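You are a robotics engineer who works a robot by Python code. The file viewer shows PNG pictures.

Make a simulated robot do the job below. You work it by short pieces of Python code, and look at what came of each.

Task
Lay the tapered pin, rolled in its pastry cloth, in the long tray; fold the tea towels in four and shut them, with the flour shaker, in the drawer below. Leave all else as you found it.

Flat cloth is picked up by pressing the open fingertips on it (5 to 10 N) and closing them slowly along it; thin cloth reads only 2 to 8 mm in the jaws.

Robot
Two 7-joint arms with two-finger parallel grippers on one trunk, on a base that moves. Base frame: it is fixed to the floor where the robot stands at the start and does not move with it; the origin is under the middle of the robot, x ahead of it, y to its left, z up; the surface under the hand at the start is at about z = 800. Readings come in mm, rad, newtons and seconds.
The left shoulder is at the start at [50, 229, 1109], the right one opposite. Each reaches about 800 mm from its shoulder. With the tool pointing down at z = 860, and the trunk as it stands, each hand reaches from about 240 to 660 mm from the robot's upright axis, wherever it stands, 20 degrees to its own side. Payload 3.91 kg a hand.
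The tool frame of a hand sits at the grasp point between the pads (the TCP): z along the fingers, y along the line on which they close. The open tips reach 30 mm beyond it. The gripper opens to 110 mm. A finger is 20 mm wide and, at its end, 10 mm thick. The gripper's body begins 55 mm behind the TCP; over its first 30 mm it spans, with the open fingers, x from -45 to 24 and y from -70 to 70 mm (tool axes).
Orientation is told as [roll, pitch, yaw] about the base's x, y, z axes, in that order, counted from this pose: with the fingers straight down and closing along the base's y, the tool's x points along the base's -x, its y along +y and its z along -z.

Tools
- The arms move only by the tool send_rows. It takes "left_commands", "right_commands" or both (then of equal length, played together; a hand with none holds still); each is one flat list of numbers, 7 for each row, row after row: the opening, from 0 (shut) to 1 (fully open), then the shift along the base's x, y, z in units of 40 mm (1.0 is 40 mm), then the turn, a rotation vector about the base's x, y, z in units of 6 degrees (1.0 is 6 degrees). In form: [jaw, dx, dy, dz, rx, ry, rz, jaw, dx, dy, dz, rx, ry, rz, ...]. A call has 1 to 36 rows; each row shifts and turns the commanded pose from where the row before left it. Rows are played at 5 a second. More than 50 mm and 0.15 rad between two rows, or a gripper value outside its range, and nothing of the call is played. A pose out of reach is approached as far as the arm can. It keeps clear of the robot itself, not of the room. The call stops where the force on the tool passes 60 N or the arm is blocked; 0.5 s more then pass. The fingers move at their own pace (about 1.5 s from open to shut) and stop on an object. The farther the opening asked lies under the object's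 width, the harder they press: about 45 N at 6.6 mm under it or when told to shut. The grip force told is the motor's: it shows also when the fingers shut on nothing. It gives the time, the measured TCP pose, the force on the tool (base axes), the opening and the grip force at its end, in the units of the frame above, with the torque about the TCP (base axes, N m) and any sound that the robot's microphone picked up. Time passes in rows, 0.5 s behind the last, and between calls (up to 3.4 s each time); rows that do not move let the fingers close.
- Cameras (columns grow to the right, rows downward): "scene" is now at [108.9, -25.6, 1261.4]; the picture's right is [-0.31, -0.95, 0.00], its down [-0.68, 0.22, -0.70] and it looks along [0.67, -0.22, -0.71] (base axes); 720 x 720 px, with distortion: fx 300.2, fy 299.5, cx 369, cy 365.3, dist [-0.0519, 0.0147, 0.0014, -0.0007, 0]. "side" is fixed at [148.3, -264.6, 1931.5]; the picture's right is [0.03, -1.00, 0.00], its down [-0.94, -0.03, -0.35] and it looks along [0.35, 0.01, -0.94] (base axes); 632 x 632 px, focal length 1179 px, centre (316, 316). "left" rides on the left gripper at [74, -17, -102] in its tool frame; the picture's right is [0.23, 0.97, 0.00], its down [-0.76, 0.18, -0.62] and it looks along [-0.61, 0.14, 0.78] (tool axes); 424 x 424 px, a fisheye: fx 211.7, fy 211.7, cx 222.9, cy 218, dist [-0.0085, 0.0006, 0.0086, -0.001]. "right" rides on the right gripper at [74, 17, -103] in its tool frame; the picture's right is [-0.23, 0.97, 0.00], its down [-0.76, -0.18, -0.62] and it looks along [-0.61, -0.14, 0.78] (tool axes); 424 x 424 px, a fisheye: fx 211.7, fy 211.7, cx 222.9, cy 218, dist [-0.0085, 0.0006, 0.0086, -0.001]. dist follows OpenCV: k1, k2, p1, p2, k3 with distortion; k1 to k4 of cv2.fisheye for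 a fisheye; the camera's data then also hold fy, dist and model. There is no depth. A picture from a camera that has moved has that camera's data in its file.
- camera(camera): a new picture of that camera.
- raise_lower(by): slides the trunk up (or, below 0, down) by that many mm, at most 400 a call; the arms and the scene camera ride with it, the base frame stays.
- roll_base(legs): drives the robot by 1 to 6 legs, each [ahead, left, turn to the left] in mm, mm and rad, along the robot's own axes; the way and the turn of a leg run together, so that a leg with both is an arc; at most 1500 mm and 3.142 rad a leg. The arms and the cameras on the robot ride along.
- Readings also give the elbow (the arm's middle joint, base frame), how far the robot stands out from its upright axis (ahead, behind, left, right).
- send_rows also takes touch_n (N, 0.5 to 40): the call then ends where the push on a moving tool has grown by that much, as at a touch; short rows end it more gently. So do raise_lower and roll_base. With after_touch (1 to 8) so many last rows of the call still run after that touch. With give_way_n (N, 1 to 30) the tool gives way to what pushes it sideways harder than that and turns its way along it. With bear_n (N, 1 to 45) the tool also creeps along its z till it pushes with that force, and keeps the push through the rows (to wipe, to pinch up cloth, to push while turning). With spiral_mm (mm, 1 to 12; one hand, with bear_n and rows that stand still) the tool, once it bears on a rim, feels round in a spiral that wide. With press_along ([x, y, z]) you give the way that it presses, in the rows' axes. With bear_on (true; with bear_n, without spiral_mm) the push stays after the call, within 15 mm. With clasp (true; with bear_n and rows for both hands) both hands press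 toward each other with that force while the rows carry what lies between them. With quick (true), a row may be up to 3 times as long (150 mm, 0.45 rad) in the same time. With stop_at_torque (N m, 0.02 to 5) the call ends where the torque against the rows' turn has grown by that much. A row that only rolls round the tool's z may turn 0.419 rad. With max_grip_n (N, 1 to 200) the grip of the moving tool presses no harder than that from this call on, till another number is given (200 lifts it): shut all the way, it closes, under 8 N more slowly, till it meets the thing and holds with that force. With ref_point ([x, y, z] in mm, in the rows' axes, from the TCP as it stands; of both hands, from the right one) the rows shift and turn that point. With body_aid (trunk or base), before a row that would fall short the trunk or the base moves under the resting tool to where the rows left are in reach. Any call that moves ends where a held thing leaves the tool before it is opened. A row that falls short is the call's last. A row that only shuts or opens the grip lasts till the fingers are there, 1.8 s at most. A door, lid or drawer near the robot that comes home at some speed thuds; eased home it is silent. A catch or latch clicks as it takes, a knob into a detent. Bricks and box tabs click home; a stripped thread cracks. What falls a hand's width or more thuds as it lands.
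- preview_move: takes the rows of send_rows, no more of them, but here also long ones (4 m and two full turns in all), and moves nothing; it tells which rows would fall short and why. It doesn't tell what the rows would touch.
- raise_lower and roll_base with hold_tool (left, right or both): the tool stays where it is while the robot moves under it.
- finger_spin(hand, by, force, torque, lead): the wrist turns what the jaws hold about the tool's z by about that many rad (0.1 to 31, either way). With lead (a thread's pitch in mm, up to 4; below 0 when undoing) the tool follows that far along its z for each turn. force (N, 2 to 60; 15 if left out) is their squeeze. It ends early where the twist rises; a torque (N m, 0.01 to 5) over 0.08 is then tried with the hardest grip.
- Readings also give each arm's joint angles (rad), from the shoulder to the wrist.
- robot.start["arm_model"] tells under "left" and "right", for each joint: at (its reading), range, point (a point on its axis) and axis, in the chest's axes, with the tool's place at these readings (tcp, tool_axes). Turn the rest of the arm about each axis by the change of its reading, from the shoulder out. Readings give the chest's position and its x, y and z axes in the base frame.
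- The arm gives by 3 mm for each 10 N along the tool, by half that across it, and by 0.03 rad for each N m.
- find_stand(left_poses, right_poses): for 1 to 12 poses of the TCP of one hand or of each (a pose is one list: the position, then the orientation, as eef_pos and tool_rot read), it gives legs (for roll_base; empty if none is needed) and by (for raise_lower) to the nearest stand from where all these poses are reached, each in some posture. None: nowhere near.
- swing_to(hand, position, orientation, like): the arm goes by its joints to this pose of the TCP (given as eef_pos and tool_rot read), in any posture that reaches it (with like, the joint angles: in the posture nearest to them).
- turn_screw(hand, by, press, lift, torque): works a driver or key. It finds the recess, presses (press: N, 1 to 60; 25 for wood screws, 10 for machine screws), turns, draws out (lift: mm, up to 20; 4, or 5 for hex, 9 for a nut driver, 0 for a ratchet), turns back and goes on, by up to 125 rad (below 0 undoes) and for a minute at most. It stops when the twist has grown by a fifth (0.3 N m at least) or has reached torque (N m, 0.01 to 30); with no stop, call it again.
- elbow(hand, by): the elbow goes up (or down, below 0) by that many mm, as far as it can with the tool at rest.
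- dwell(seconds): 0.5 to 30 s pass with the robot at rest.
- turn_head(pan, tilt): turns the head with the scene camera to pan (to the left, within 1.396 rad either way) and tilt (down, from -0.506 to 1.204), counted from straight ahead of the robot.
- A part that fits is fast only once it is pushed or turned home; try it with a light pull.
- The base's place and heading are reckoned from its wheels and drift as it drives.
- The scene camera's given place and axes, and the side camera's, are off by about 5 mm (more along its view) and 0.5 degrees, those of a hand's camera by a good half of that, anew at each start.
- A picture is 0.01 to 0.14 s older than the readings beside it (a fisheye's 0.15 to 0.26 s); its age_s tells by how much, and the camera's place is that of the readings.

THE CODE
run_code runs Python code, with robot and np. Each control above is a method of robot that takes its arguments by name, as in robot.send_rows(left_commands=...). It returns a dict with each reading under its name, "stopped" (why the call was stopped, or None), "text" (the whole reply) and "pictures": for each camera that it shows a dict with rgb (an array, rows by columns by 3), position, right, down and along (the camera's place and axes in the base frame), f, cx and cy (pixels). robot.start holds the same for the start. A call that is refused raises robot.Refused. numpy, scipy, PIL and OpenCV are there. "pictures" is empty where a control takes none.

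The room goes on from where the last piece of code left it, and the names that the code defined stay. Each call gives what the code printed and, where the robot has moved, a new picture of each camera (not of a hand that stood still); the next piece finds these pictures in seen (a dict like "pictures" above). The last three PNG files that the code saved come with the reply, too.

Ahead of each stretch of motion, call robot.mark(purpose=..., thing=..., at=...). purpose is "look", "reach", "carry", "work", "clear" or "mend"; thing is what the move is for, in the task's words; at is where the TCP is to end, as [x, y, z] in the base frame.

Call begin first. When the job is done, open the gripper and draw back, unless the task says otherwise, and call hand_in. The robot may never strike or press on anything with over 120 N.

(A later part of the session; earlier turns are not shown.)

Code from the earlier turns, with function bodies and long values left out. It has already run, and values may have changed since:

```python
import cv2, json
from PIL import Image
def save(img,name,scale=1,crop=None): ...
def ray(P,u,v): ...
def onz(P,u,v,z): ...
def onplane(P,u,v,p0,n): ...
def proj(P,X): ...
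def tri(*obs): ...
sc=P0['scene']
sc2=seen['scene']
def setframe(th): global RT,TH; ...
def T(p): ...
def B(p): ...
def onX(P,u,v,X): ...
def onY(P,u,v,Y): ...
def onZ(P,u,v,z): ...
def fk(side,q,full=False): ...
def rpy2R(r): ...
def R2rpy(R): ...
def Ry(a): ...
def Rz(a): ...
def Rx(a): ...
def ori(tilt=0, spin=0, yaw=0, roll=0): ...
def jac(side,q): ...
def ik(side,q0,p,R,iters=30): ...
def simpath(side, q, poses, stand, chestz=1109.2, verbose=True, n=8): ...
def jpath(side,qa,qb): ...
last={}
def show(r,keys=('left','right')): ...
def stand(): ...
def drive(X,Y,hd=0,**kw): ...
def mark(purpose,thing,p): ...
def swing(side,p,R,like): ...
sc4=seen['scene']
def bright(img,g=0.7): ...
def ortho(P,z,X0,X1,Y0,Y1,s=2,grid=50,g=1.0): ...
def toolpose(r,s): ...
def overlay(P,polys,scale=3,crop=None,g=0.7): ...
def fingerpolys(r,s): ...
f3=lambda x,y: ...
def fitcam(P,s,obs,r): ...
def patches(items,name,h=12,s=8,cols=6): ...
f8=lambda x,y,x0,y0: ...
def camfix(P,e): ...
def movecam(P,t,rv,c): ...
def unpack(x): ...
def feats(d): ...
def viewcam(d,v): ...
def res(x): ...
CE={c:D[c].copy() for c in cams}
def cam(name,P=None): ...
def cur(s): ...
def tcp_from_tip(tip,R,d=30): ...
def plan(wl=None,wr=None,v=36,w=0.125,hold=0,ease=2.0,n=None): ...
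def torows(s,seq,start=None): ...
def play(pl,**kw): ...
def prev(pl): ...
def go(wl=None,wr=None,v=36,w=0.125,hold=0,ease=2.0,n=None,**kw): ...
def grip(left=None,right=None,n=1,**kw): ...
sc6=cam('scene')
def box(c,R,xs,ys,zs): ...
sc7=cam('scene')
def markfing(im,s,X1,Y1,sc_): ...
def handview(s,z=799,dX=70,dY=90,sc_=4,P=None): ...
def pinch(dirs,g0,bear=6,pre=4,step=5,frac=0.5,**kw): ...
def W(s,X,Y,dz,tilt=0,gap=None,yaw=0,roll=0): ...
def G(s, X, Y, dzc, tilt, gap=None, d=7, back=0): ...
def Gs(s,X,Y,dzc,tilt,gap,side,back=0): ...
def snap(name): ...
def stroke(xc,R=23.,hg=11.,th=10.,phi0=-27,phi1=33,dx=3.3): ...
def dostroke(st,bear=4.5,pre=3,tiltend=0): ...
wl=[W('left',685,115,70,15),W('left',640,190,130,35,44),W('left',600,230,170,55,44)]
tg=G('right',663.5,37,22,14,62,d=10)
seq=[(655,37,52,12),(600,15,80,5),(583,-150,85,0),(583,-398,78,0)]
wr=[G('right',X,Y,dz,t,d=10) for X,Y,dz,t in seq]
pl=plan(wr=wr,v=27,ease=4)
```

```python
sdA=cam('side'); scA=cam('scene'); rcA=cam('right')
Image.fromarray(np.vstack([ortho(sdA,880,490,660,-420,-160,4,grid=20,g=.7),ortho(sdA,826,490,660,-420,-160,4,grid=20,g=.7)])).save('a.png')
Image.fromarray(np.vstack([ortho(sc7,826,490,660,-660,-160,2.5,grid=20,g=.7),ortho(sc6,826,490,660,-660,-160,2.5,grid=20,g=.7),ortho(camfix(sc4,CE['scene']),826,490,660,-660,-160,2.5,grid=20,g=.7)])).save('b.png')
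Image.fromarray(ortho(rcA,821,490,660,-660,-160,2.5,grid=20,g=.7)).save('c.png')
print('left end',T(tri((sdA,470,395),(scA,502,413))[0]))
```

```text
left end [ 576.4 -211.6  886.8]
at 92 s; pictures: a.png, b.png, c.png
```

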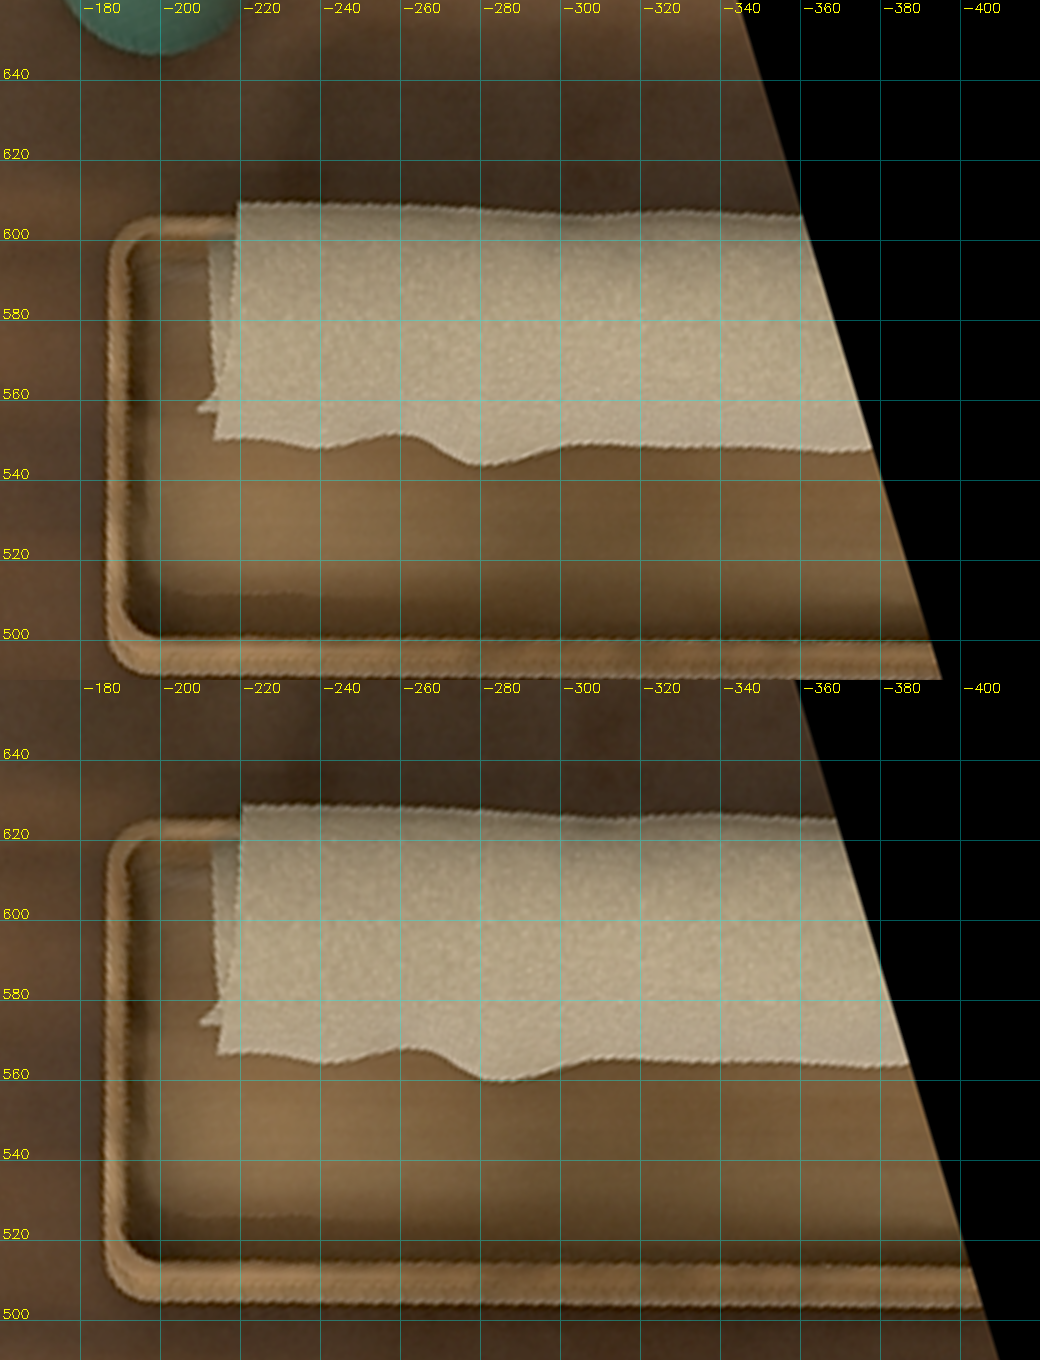

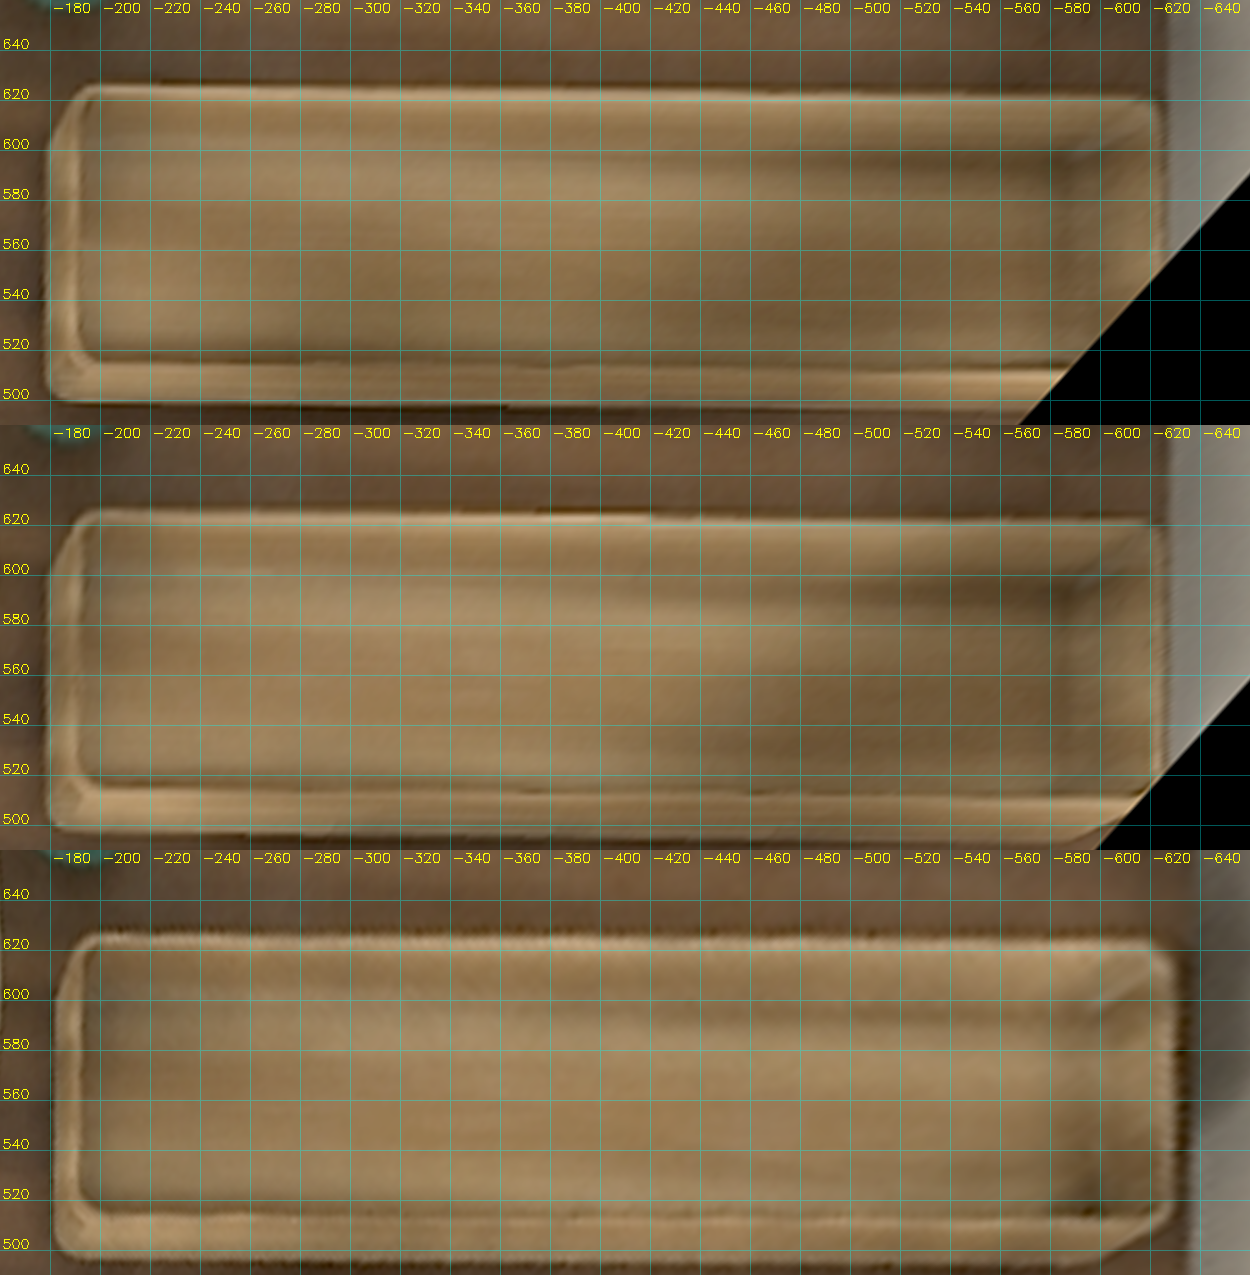

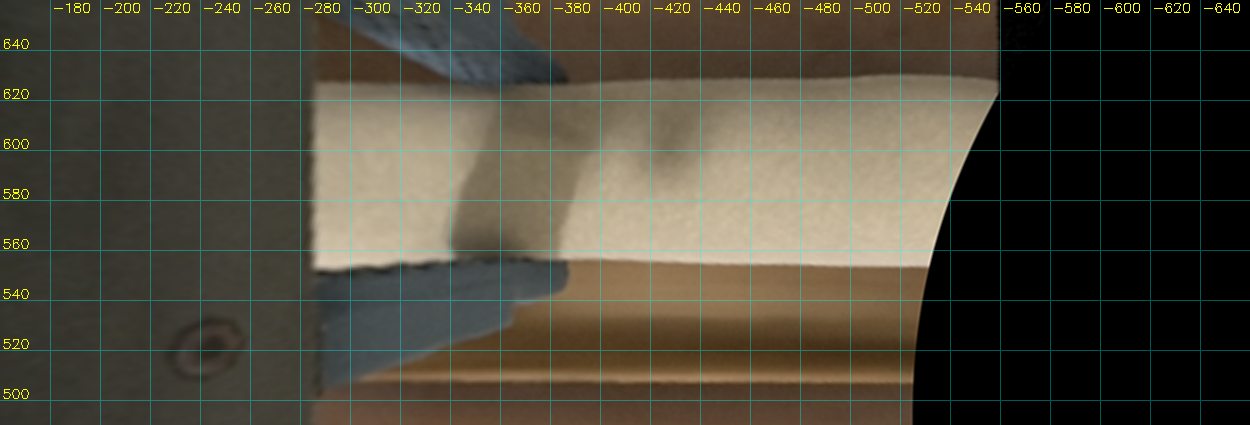

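```python
mark("carry","tapered pin in its pastry cloth",[563,-400,846])
r=go(wr=[G('right',581,-400,52,8,d=10),G('right',574,-400,38,12,d=10)],v=10,ease=1.5)
r=go(wr=[G('right',568,-400,30,12,d=10),G('right',566,-400,16,12,d=10)],v=2.5,ease=.5,touch_n=3)
```

```text
t 93.2 stopped: None
right tcp [ 570.2 -400.1  856.2] tip [ 576.4 -400.2  826.8] z [0.21, -0.0, -0.98] F [-0.3  0.2 -2.1] gap 42.9 grip 26.6 q [1.39, 1.43, -1.6, 1.89, 1.38, -1.19, -1.08] elb [ 259. -513. 1102.]
  >> right joints allow a turn about the tool's z of: [4.014, -1.92]
t 95.3 stopped: stopped in row 8 (right hand): the force on the tool changed by as much as was asked; the commanded pose now lies on the row's line, as far along as the tool got
right tcp [ 563.6 -400.   847.9] tip [ 569.8 -400.1  818.5] z [0.21, -0.0, -0.98] F [ 0.1  0.4 -1.2] gap 42.9 grip 26.7 q [1.37, 1.44, -1.61, 1.9, 1.36, -1.17, -1.07] elb [ 255. -514. 1101.]
  >> right joints allow a turn about the tool's z of: [4.014, -1.92]
  >> stopped in row 8 (right hand): the force on the tool changed by as much as was asked; the commanded pose now lies on the row's line, as far along as the tool got
at 95 s; pictures: scene, right, side
```

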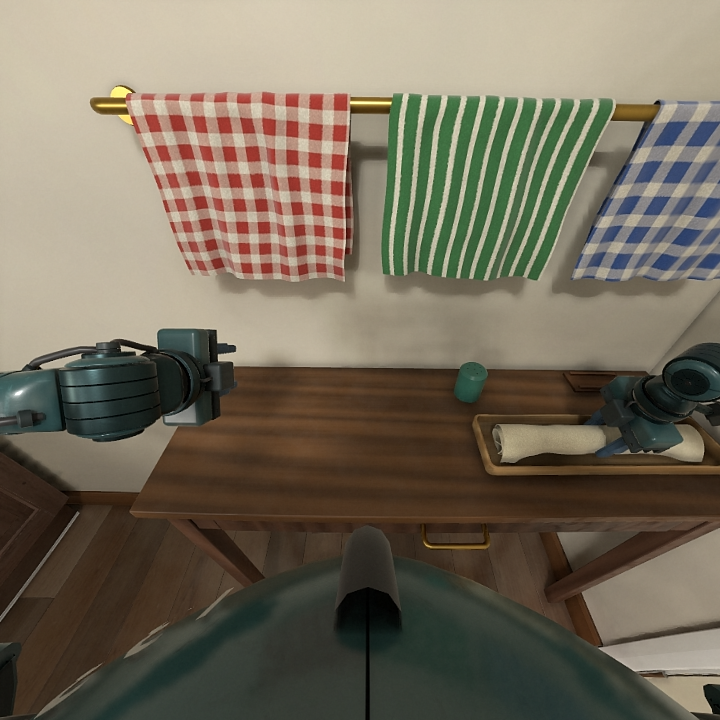

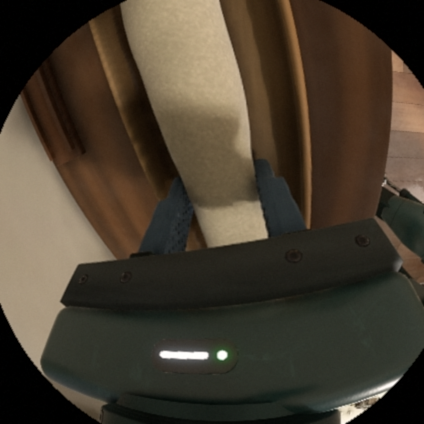

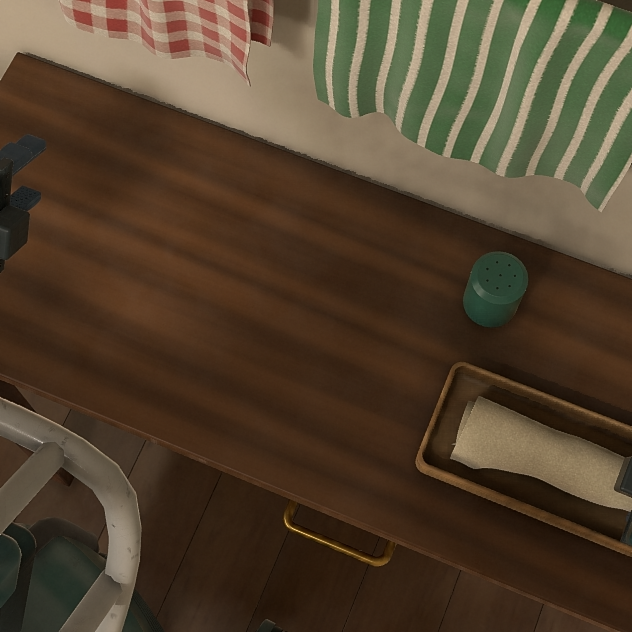

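```python
mark("clear","tapered pin in its pastry cloth",[560,-420,960])
r=grip(right=60)
p,R=cur('right')
r=go(wr=[(p-45*R[:,2],R,60),(np.array([555,-415,960.]),ori(35,90),46)],v=25,ease=2)
```

```text
t 95.8 stopped: None
right tcp [ 562.8 -399.9  848. ] tip [ 569.  -400.   818.6] z [0.21, -0.0, -0.98] F [0.  0.5 0.2] gap 59.9 grip 0.0 q [1.37, 1.45, -1.61, 1.91, 1.36, -1.17, -1.07] elb [ 254. -515. 1101.]
  >> right joints allow a turn about the tool's z of: [4.014, -1.92]
t 97.8 stopped: None
right tcp [ 555.4 -415.5  960. ] tip [ 572.6 -415.4  935.5] z [0.58, 0.0, -0.82] F [-0.   0.1  0.2] gap 46.2 grip 0.0 q [1.46, 1.75, -1.47, 2.16, 1.31, -1.0, -1.07] elb [ 163. -518. 1119.]
  >> right joints allow a turn about the tool's z of: [4.014, -1.92]
at 98 s; pictures: scene, right, side
```

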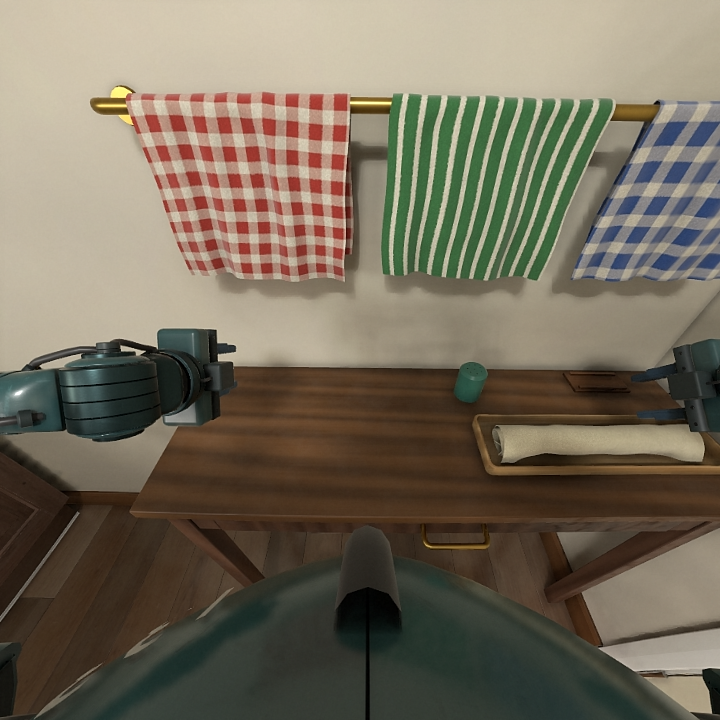

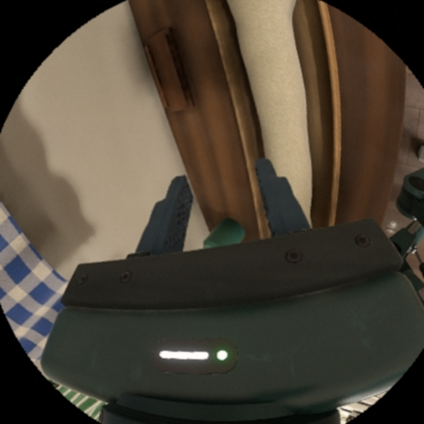

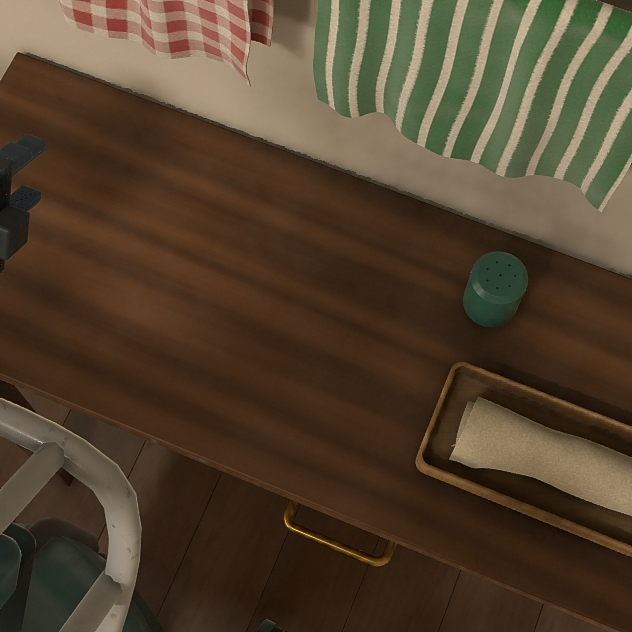

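```python
scB=cam('scene'); rcB=cam('right'); sdB=cam('side')
save(bright(scB['rgb']),'a.png',6,(465,400,720,490))
def orthoX(P,X,Y0,Y1,z0,z1,s=1.5,grid=50,g=.8):
    zs=np.arange(z1,z0,-1/s); Ys=np.arange(Y1,Y0,-1/s); YY,ZZ=np.meshgrid(Ys,zs)
    uv=proj(P,B(np.stack([np.full(YY.size,X),YY.ravel(),ZZ.ravel()],1))).astype(np.float32)
    im=cv2.remap(bright(P['rgb'],g),uv[:,0].reshape(YY.shape),uv[:,1].reshape(YY.shape),cv2.INTER_CUBIC); ov=im.copy()
    for z in range(int(np.ceil(z0/grid))*grid,z1,grid):
        v=int((z1-z)*s); cv2.line(ov,(0,v),(im.shape[1],v),(0,255,255),1)
        for a in(im,ov): cv2.putText(a,str(z),(2,v-2),0,0.45,(0,0,0),1)
    for Y in range(int(np.ceil(Y0/grid))*grid,Y1,grid):
        u=int((Y1-Y)*s); cv2.line(ov,(u,0),(u,im.shape[0]),(0,255,255),1)
        for a in(im,ov): cv2.putText(a,str(Y),(u+2,12),0,0.45,(0,0,0),1)
    return cv2.addWeighted(im,.65,ov,.35,0)
S4=camfix(sc4,CE['scene']); S1=camfix(sc,CE['scene']); S2=camfix(sc2,CE['scene'])
Image.fromarray(np.vstack([orthoX(scB,708,-660,360,1020,1330),orthoX(S4,708,-660,360,1020,1330)])).save('b.png')
print('blue BL',[ (T(a),b) for a,b in (tri((scB,573.5,279),(S4,280.5,346),(S1,553.5,220)),)])
print('green BL',T(tri((scB,383.5,273),(sdB,318,97))[0]),'green BR',T(tri((scB,538,279.5),(sdB,600.5,210.5))[0]))
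print('red BR',T(tri((scB,344,281),(sdB,249.5,85))[0]),'red back',T(tri((scB,351.5,254),(sdB,271.5,45))[0]))
print('rail end',T(tri((scB,91,105),(S1,161,59))[0]))
```

```text
blue BL [(array([ 703.6, -316. , 1070.6]), [0.6, 1.8, 1.3])]
green BL [ 709.7   -7.5 1073.8] green BR [ 701.  -256.3 1069.8]
red BR [ 706.1   54.7 1061.2] red back [ 728.7   42.5 1096.7]
rail end [ 715.5  342.5 1283.4]
at 98 s; pictures: a.png, b.png
```

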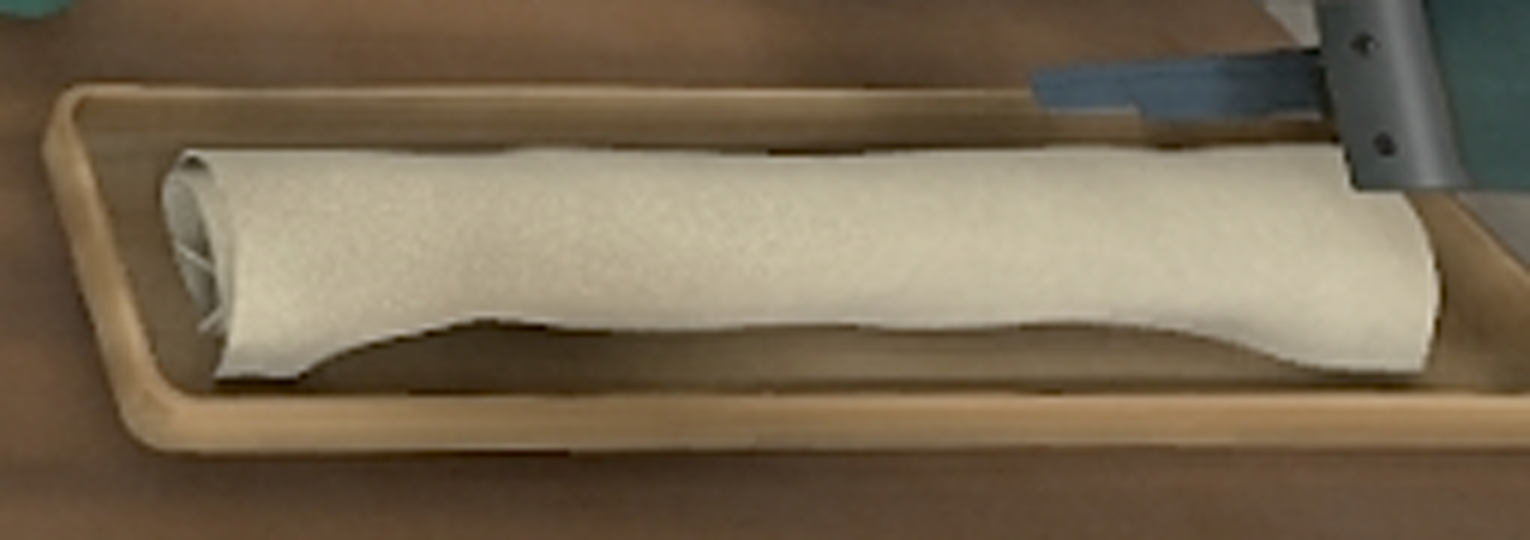

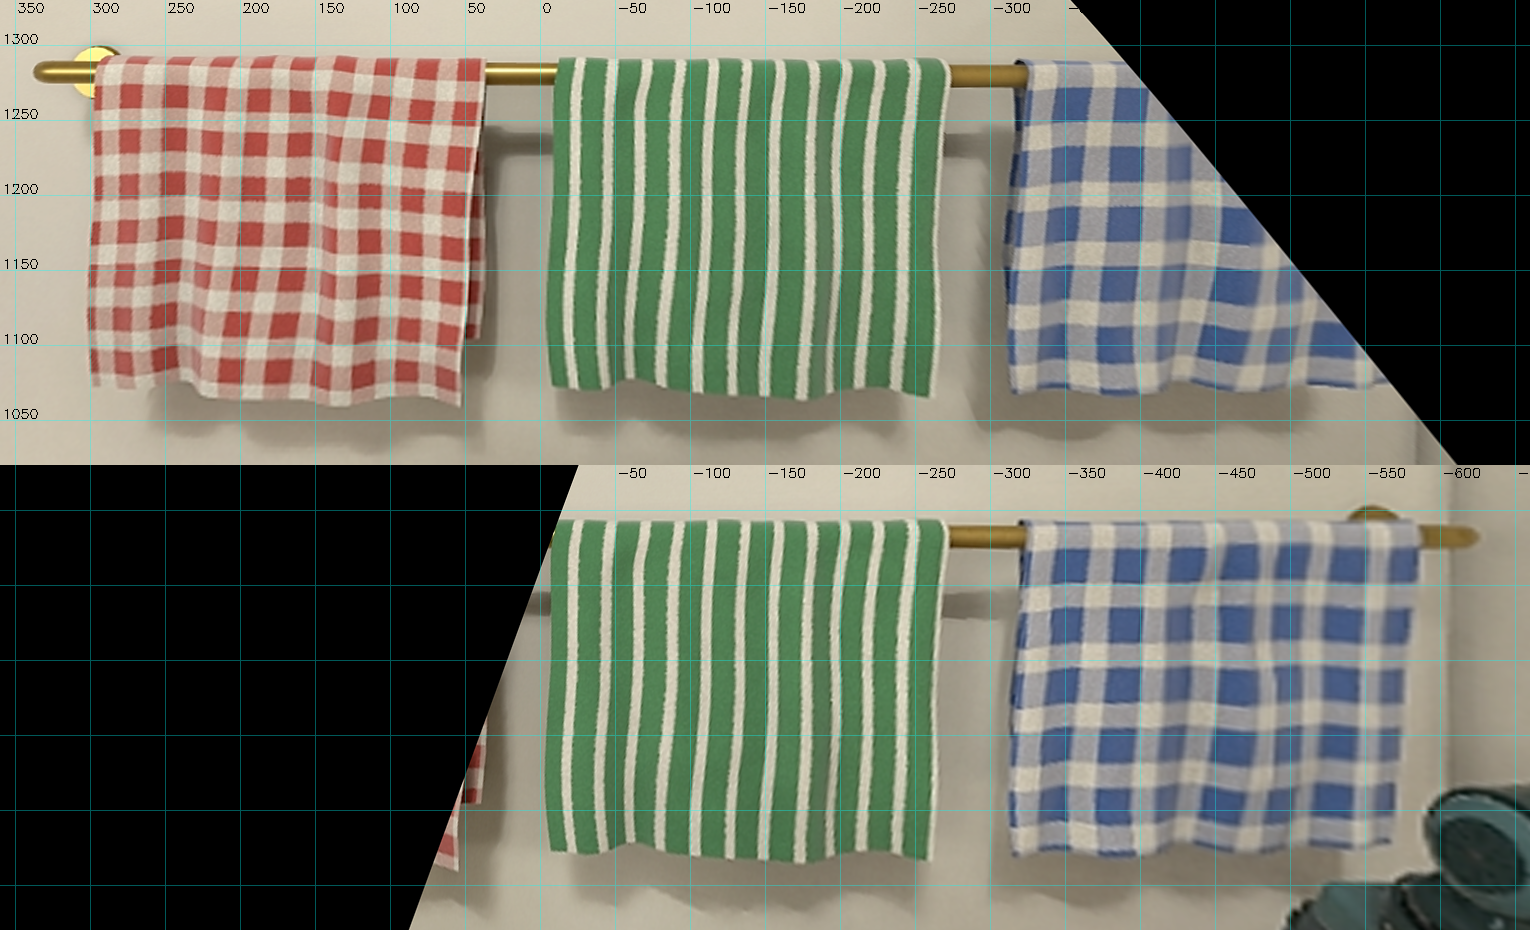

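```python
print('corner line',[onX(S4,*p,790) for p in((384,100),(382,300))],[onX(S2,*p,790) for p in((512,5),(462,350))])
print('door frame on floor/ wall',T(tri((S4,625,20),(S2,716,152))[0]))
print('frame near edge by Y',[onY(S4,u,v,-690) for u,v in((633,0),(550,300),(510,450))])
def TW(s,X,Y,z,tilt,gap=None,yaw=0,roll=0,spin=None):
    R=ori(tilt,(-90 if s=='left' else 90) if spin is None else spin,yaw,roll); return (tcp_from_tip([X,Y,z],R),R,gap)
qL=np.array(last['left_joint angles']); qR=np.array(last['right_joint angles']); cz=last['chest position'][2]; print(cz,stand())
for stn in ((150,-55,-30),(150,-80,-25)):
    print(stn)
    for s,q,Y,yw in (('left',qL,-338,-15),('right',qR,-545,0)):
        ps=[TW(s,640,Y,1030,125,yaw=yw),TW(s,706,Y,1090,135,yaw=yw),TW(s,650,Y,1170,115,yaw=yw),TW(s,590,Y,1270,85,yaw=yw),TW(s,560,Y,1320,65,yaw=yw)]
        simpath(s,q,[(p,R) for p,R,g in ps],stn,cz)
```

```text
corner line [array([ 790. , -699.9, 1561.3]), array([ 790. , -706.9, 1081.8])] [array([ 790. , -704.8, 1734.5]), array([ 790. , -699.9,  911.2])]
door frame on floor/ wall [ 197.8 -198.3 1337.4]
frame near edge by Y [array([ 336.1, -690. , 1570.5]), array([ 341.1, -690. , 1164.8]), array([ 340.8, -690. ,  793.6])]
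1113.4 (np.float64(144.87694100739725), np.float64(21.391633045168263), np.float64(-0.097297506657306))
(150, -55, -30)
[ 616. -332. 1013.] q [1.35, 0.03, -1.99, 1.43, -0.69, -1.96, 0.29] err 0.0 jump 0.24 elbow [ 564.  -40. 1037.] wrist [ 466. -291.  904.]
[ 686. -333. 1069.] q [1.37, 0.11, -1.87, 1.26, -0.88, -1.75, 0.34] err 0.0 jump 0.03 elbow [ 578.  -19. 1044.] wrist [ 556. -298.  935.]
[ 624. -331. 1157.] q [1.44, 0.14, -1.55, 1.7, -0.58, -1.78, -0.13] err 0.0 jump 0.08 elbow [ 586.  -14. 1073.] wrist [ 457. -286. 1077.]
[ 561. -330. 1273.] q [1.42, -0.27, -0.84, 1.66, -0.43, -1.99, -0.82] err 0.1 jump 0.18 elbow [ 514. -112. 1081.] wrist [ 378. -281. 1289.]
[ 534. -331. 1333.] q [2.18, -0.08, -1.24, 1.32, 0.89, -1.99, -0.23] err 42.9 jump 1.05 elbow [ 501.  -44. 1294.] wrist [ 368. -286. 1413.]
[ 615. -545. 1013.] q [1.06, 0.71, -1.42, 1.3, -1.81, -0.9, 1.47] err 0.1 jump 0.66 elbow [ 173. -549.  994.] wrist [ 460. -545.  904.]
[ 685. -545. 1069.] q [1.19, 0.41, -1.42, 0.86, -1.89, -1.02, 1.65] err 0.0 jump 0.07 elbow [ 261. -506. 1008.] wrist [ 550. -545.  934.]
[ 623. -545. 1157.] q [1.31, 0.85, -1.31, 1.57, -1.35, -0.41, 1.14] err 0.0 jump 0.14 elbow [ 152. -576. 1062.] wrist [ 451. -545. 1077.]
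[ 560. -545. 1273.] q [2.66, 0.82, -2.52, 1.7, -0.1, 0.01, 0.74] err 0.0 jump 0.22 elbow [  71. -526. 1301.] wrist [ 371. -545. 1289.]
[ 533. -545. 1333.] q [2.76, 0.71, -2.43, 1.41, -0.63, 0.67, 1.39] err 0.2 jump 0.33 elbow [  75. -497. 1334.] wrist [ 361. -545. 1413.]
(150, -80, -25)
[ 616. -332. 1013.] q [1.34, 0.0, -2.0, 1.46, -0.72, -1.94, 0.29] err 0.0 jump 0.24 elbow [ 557.  -37. 1036.] wrist [ 466. -291.  904.]
[ 686. -333. 1069.] q [1.36, 0.08, -1.87, 1.27, -0.9, -1.72, 0.36] err 0.0 jump 0.03 elbow [ 568.  -17. 1043.] wrist [ 556. -298.  935.]
[ 624. -331. 1157.] q [1.44, 0.11, -1.55, 1.72, -0.58, -1.75, -0.11] err 0.0 jump 0.08 elbow [ 577.  -10. 1072.] wrist [ 457. -286. 1077.]
[ 561. -330. 1273.] q [1.43, -0.28, -0.86, 1.69, -0.36, -1.99, -0.8] err 0.1 jump 0.24 elbow [ 515. -108. 1084.] wrist [ 378. -281. 1289.]
[ 534. -331. 1333.] q [2.16, -0.1, -1.17, 1.36, 0.87, -1.99, -0.25] err 44.6 jump 0.90 elbow [ 498.  -45. 1290.] wrist [ 368. -286. 1413.]
[ 615. -545. 1013.] q [1.11, 0.85, -1.56, 1.47, -1.62, -1.0, 1.31] err 0.1 jump 0.68 elbow [ 184. -591. 1015.] wrist [ 460. -545.  904.]
[ 685. -545. 1069.] q [1.21, 0.58, -1.52, 1.1, -1.7, -1.06, 1.46] err 0.0 jump 0.06 elbow [ 262. -555. 1018.] wrist [ 550. -545.  934.]
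[ 623. -545. 1157.] q [1.4, 1.0, -1.46, 1.73, -1.13, -0.54, 0.97] err 0.0 jump 0.11 elbow [ 158. -612. 1085.] wrist [ 451. -545. 1077.]
[ 560. -545. 1273.] q [2.77, 0.95, -2.55, 1.84, 1.04, -0.14, -0.44] err 0.3 jump 0.75 elbow [  71. -566. 1285.] wrist [ 371. -545. 1289.]
[ 533. -545. 1333.] q [2.63, 0.94, -2.05, 1.55, 1.97, -0.87, -1.38] err 0.1 jump 0.46 elbow [  92. -570. 1281.] wrist [ 361. -545. 1413.]
at 98 s; pictures: none, as the robot has not moved
```

```python
wl=[TW('left',640,60,990,85,56,yaw=-5),TW('left',615,-222,1035,127,56,yaw=-10)]
wr=[TW('right',610,-425,985,85,56),TW('right',615,-429,1035,127,56)]
pl=plan(wl,wr,v=34,w=0.12,ease=2.5); prev(pl)
for s,q,w_,Y,yw in (('left',qL,wl,-338,-10),('right',qR,wr,-545,0)):
    q=simpath(s,q,[(p,R) for p,R,g in w_],stand(),cz)
    ps=[TW(s,645,Y,1035,127,yaw=yw),TW(s,706,Y,1090,135,yaw=yw),TW(s,660,Y,1220,130,yaw=yw),TW(s,640,Y,1450,125,yaw=yw)]
    simpath(s,q,[(p,R) for p,R,g in ps],(175,-95,0),cz)
```

```text
preview 19 rows: left hand would fall short: row 19 (row 19: the arm would meet the robot's body; short by 8.0 mm and 0.017 rad; the last pose is in reach with the trunk moved by -50.0 mm; with body_aid the robot looks for a place from which the rows are in reach)
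[610.  63. 993.] q [1.46, 0.45, -1.87, 2.24, -0.17, -1.73, 0.22] err 3.8 jump 0.11 elbow [ 481.  366. 1075.] wrist [ 422.   79. 1009.]
[ 591. -218. 1017.] q [0.88, -0.38, -1.58, 1.11, -1.35, -1.41, 0.18] err 7.1 jump 0.61 elbow [410. 116. 934.] wrist [ 441. -182.  904.]
[ 621. -334. 1017.] q [0.87, -0.38, -1.57, 1.11, -1.37, -1.4, 0.18] err 7.2 jump 0.01 elbow [438.   0. 932.] wrist [ 471. -298.  904.]
[ 685. -334. 1069.] q [1.08, -0.38, -1.57, 0.96, -1.32, -1.35, 0.34] err 17.3 jump 0.03 elbow [472.   0. 980.] wrist [ 548. -288.  939.]
[ 637. -334. 1201.] q [1.44, -0.38, -1.57, 1.28, -0.83, -1.49, 0.04] err 14.2 jump 0.07 elbow [ 503.    0. 1077.] wrist [ 495. -301. 1079.]
[ 616. -334. 1433.] q [2.29, -0.38, -1.57, 1.13, 0.11, -1.36, 0.09] err 6.0 jump 0.13 elbow [ 435.    0. 1299.] wrist [ 462. -298. 1324.]
[ 580. -425.  988.] q [2.28, 2.09, -2.45, 2.2, -0.04, -0.27, -0.35] err 0.0 jump 0.24 elbow [  96. -483. 1009.] wrist [ 391. -425. 1004.]
[ 591. -429. 1017.] q [1.74, 1.49, -2.5, 1.88, -1.45, -1.43, 1.21] err 0.4 jump 0.96 elbow [ 233. -516. 1104.] wrist [ 439. -429.  903.]
[ 621. -545. 1017.] q [1.52, 1.51, -2.26, 1.88, -1.47, -1.41, 1.2] err 0.0 jump 0.04 elbow [ 259. -632. 1099.] wrist [ 469. -545.  903.]
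[ 685. -545. 1069.] q [1.48, 1.35, -2.05, 1.7, -1.4, -1.39, 1.24] err 0.0 jump 0.03 elbow [ 309. -623. 1096.] wrist [ 550. -545.  934.]
[ 637. -545. 1201.] q [1.66, 1.7, -1.77, 2.06, -1.26, -0.86, 1.08] err 0.0 jump 0.07 elbow [ 206. -634. 1107.] wrist [ 491. -545. 1079.]
[ 615. -545. 1433.] q [1.9, 1.54, -1.16, 1.91, 0.34, -0.39, -0.33] err 0.1 jump 0.31 elbow [ 248. -633. 1130.] wrist [ 460. -545. 1324.]
at 98 s; pictures: scene, side
```

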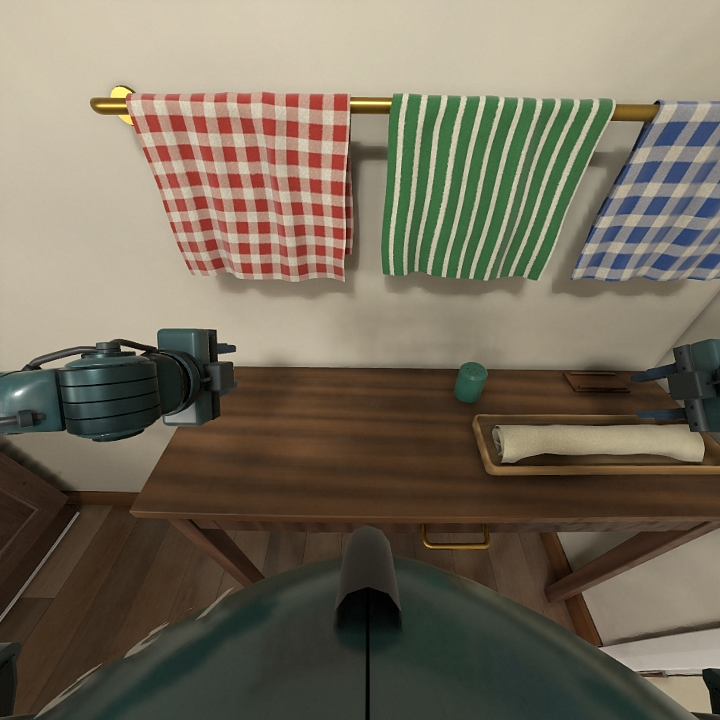

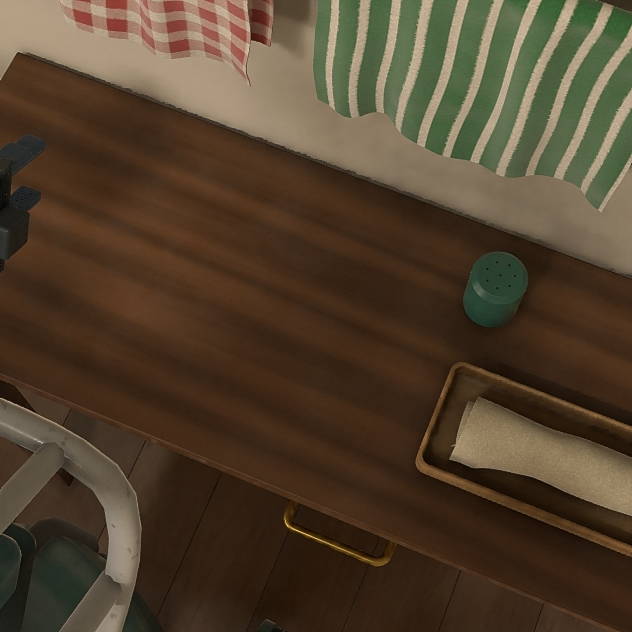

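```python
mark("reach","blue tea towel",[620,-545,1015])
r=show(drive(160,-70,-18,hold_tool='right')); print(stand(),r['stands out'])
wl=[TW('left',650,-150,990,85,56,yaw=-15),TW('left',645,-338,1035,127,56,yaw=-10)]
wr=[TW('right',620,-450,985,85,56,yaw=-12),TW('right',645,-545,1035,127,56,yaw=-5)]
pl=plan(wl,wr,v=34,w=0.12,ease=2.5); prev(pl)
qL=np.array(last['left_joint angles']); qR=np.array(last['right_joint angles']); cz=last['chest position'][2]
for s,q,w_,Y,yw in (('left',qL,wl,-338,-10),('right',qR,wr,-545,-5)):
    ps=w_+[TW(s,706,Y,1090,135,yaw=yw),TW(s,660,Y,1220,135,yaw=yw),TW(s,640,Y,1450,135,yaw=yw)]
    simpath(s,q,[(p,R) for p,R,g in ps],stand(),cz)
```

```text
t 101.0 stopped: None
left tcp [637.2  -4.6 988.2] tip [660.4 -12.1 970.7] z [0.77, -0.25, -0.58] F [ 0.7 -0.2  0.6] gap 43.7 grip 0.2 q [1.66, 1.12, -1.74, 2.51, 0.57, -1.38, -0.04] elb [ 510.  341. 1125.]
right tcp [ 555.6 -415.   959.6] tip [ 572.8 -414.9  935. ] z [0.57, 0.01, -0.82] F [-0.3  0.4  0.2] gap 46.2 grip 0.3 q [1.49, 1.08, -1.47, 2.15, 1.12, -1.17, -0.73] elb [ 213. -606. 1103.]
(np.float64(165.8937630312531), np.float64(-71.16571778131967), np.float64(-17.91628493522591)) [520.0, 300.0, 560.0, 560.0]
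preview 17 rows: left hand would fall short: row 2 (row 2: joint 4 at its end (1 is at the shoulder); short by 6.0 mm and 0.035 rad; another posture of the arm reaches the last pose; with body_aid the robot looks for a place from which the rows are in reach)
[ 621. -142.  993.] q [1.47, 0.45, -1.89, 2.28, -0.15, -1.89, 0.25] err 5.0 jump 0.11 elbow [ 591.  156. 1078.] wrist [ 438.  -93. 1009.]
[ 621. -334. 1017.] q [1.29, -0.22, -1.98, 1.23, -0.73, -1.89, 0.28] err 0.0 jump 0.18 elbow [ 528.  -38. 1025.] wrist [ 472. -307.  903.]
[ 685. -334. 1069.] q [1.31, -0.17, -1.84, 1.05, -0.91, -1.69, 0.34] err 0.0 jump 0.03 elbow [ 538.  -27. 1031.] wrist [ 553. -311.  935.]
[ 639. -334. 1199.] q [1.47, -0.11, -1.62, 1.37, -0.87, -1.65, -0.0] err 0.0 jump 0.06 elbow [ 556.  -15. 1083.] wrist [ 507. -311. 1065.]
[ 619. -334. 1429.] q [1.84, -0.18, -1.28, 1.24, -0.59, -1.4, -0.26] err 0.0 jump 0.05 elbow [ 535.  -30. 1200.] wrist [ 487. -311. 1295.]
[ 591. -444.  988.] q [1.06, 1.13, -1.41, 2.24, -0.33, -1.0, 0.07] err 0.0 jump 0.20 elbow [ 184. -604. 1044.] wrist [ 406. -404. 1004.]
[ 621. -543. 1017.] q [0.92, 1.04, -1.38, 1.62, -1.57, -1.06, 1.16] err 0.0 jump 0.18 elbow [ 197. -593. 1013.] wrist [ 470. -530.  903.]
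[ 685. -543. 1069.] q [1.05, 0.84, -1.34, 1.36, -1.64, -1.05, 1.24] err 0.0 jump 0.04 elbow [ 262. -571. 1008.] wrist [ 551. -531.  934.]
[ 639. -543. 1199.] q [1.19, 1.06, -1.22, 1.71, -1.38, -0.83, 1.03] err 0.0 jump 0.06 elbow [ 213. -602. 1058.] wrist [ 505. -531. 1064.]
[ 619. -543. 1429.] q [1.72, 1.02, -1.19, 1.63, -0.69, -0.44, 0.55] err 0.0 jump 0.10 elbow [ 232. -600. 1148.] wrist [ 485. -531. 1294.]
at 101 s; pictures: scene, left, side
```

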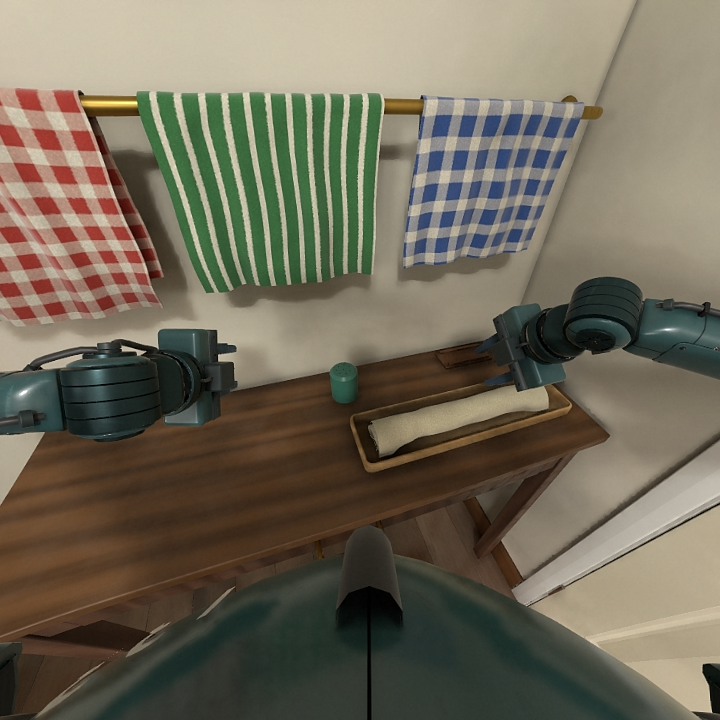

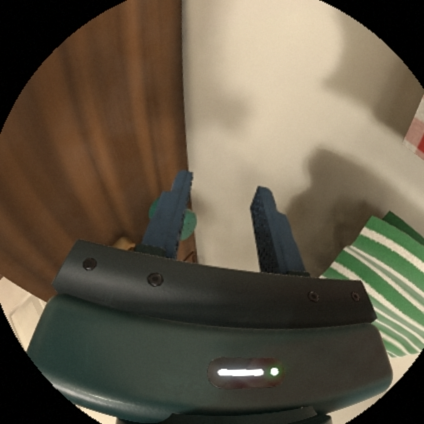

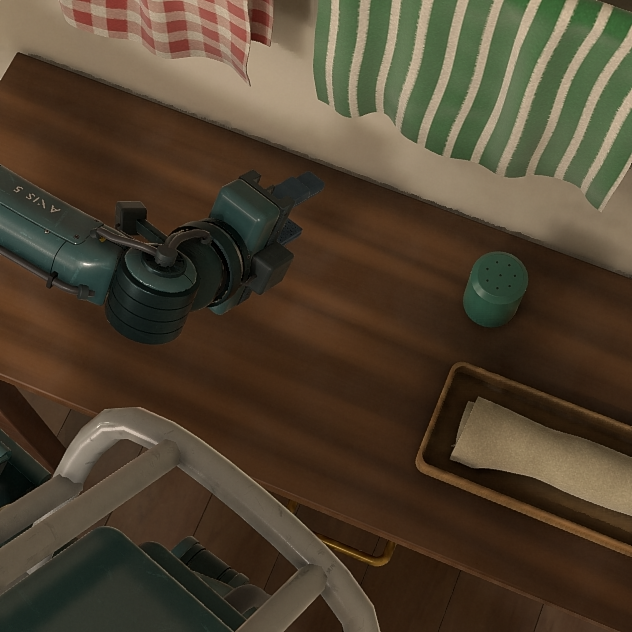

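```python
scC=cam('scene')
print('BL',[(T(a),b) for a,b in (tri((scC,404,267.5),(scB,573.5,279),(S1,553.5,220)),)],onX(scC,404,267.5,704),'BR',onX(scC,526,249,704),onX(scC,526,249,712))
print('odo check: green BR',onX(scC,371.5,274,701),'tray',onZ(scC,349,418,826))
wl=[TW('left',672,-90,975,60,56,yaw=-17),TW('left',668,-200,990,90,56,yaw=-15),TW('left',650,-338,1038,127,56,yaw=-10)]
wr=[TW('right',600,-430,960,60,56,yaw=-6),TW('right',630,-460,990,90,56,yaw=-10),TW('right',650,-542,1038,127,56,yaw=-4)]
pl=plan(wl,wr,v=34,w=0.12,ease=2.5); prev(pl)
```

```text
BL [(array([ 699.8, -313.5, 1072. ]), [1.8, 0.4, 1.6])] [ 704.  -313.8 1071.4] BR [ 704.  -561.2 1078.5] [ 712.  -569.5 1074.9]
odo check: green BR [ 701.  -255.9 1069. ] tray [ 619.3 -186.4  826. ]
preview 17 rows: every row is in reach
at 101 s; pictures: scene, side
```

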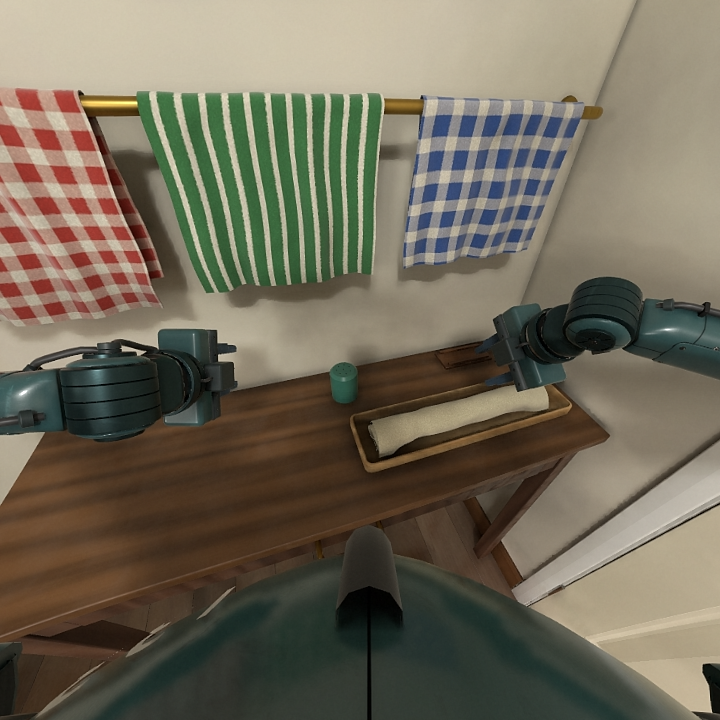

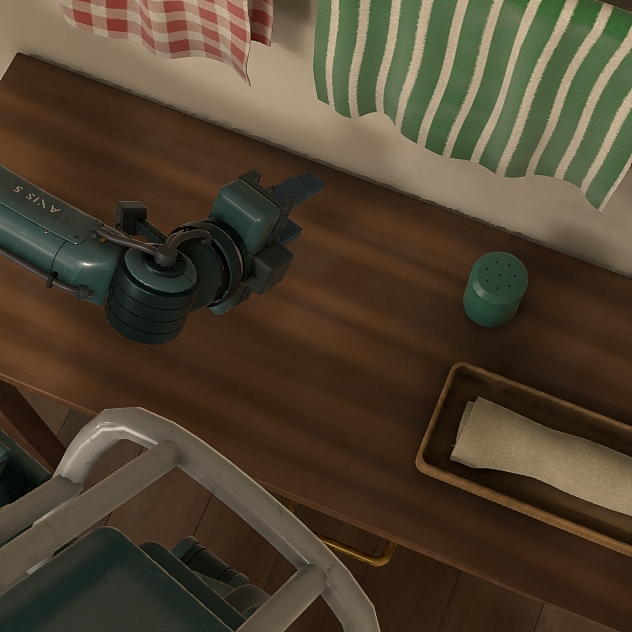

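```python
r=play(pl)
```

```text
t 104.7 stopped: None
left tcp [ 626.6 -334.3 1020. ] tip [ 650.2 -338.4 1038.1] z [0.79, -0.14, 0.6] F [ 0.7 -0.2  0.2] gap 55.5 grip 0.0 q [1.22, -0.18, -1.85, 1.21, -0.88, -1.8, 0.22] elb [ 524.  -28. 1003.]
right tcp [ 626.2 -540.2 1019.4] tip [ 650.1 -541.9 1037.5] z [0.8, -0.06, 0.6] F [-0.1  0.2 -0.3] gap 56.2 grip 0.0 q [0.89, 1.02, -1.31, 1.6, -1.61, -1.01, 1.18] elb [ 198. -589. 1004.]
  >> left joints allow a turn about the tool's z of: [3.491, -2.793]
  >> right joints allow a turn about the tool's z of: [1.745, -4.189]
at 105 s; pictures: scene, right, left, side
```

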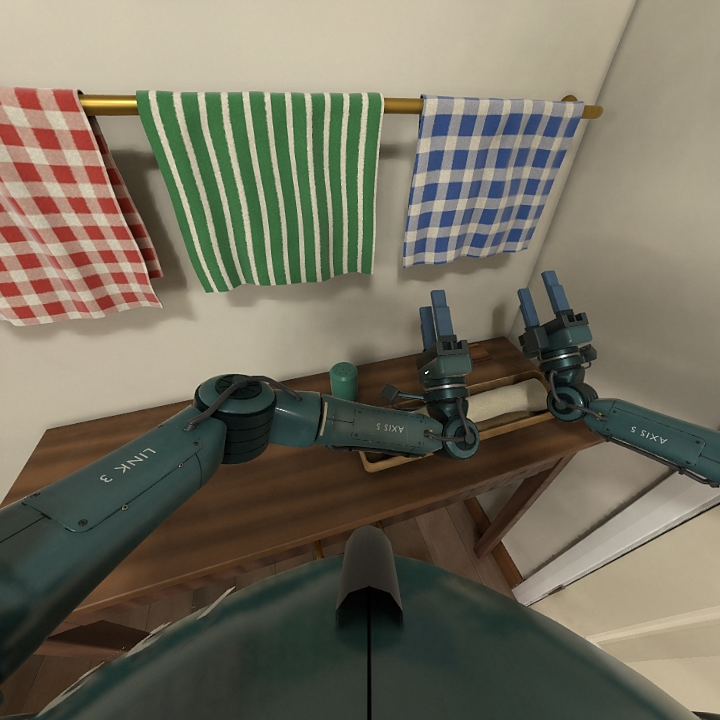

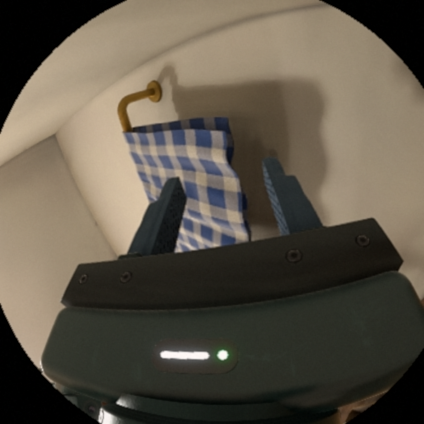

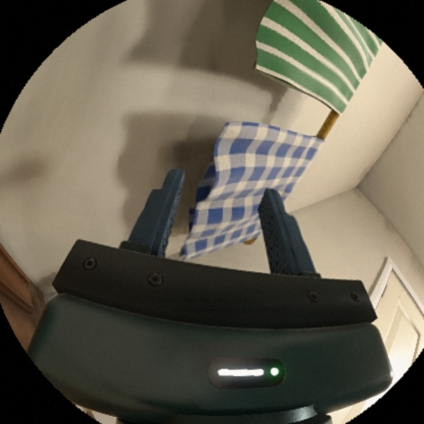

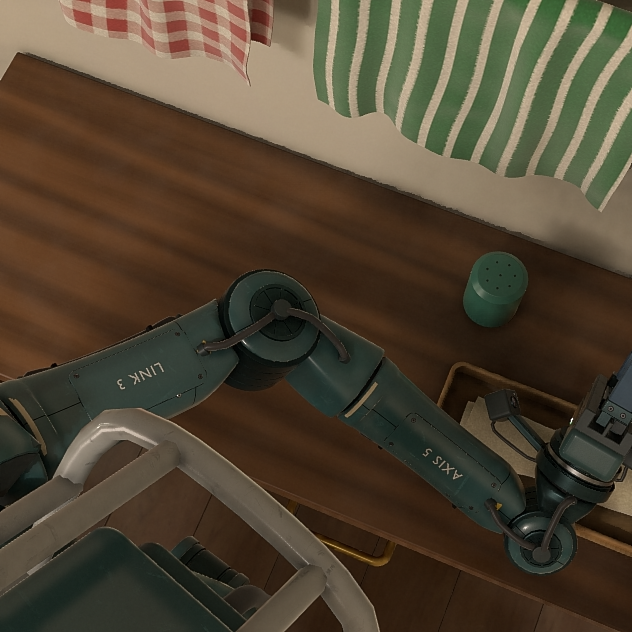

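```python
scD=cam('scene'); lcD=cam('left'); rcD=cam('right')
save(bright(lcD['rgb']),'a.png',6,(160,105,330,275))
save(bright(rcD['rgb']),'b.png',6,(115,100,285,260))
save(bright(scD['rgb']),'c.png',6,(390,225,600,335))
```

```text
at 105 s; pictures: a.png, b.png, c.png
```

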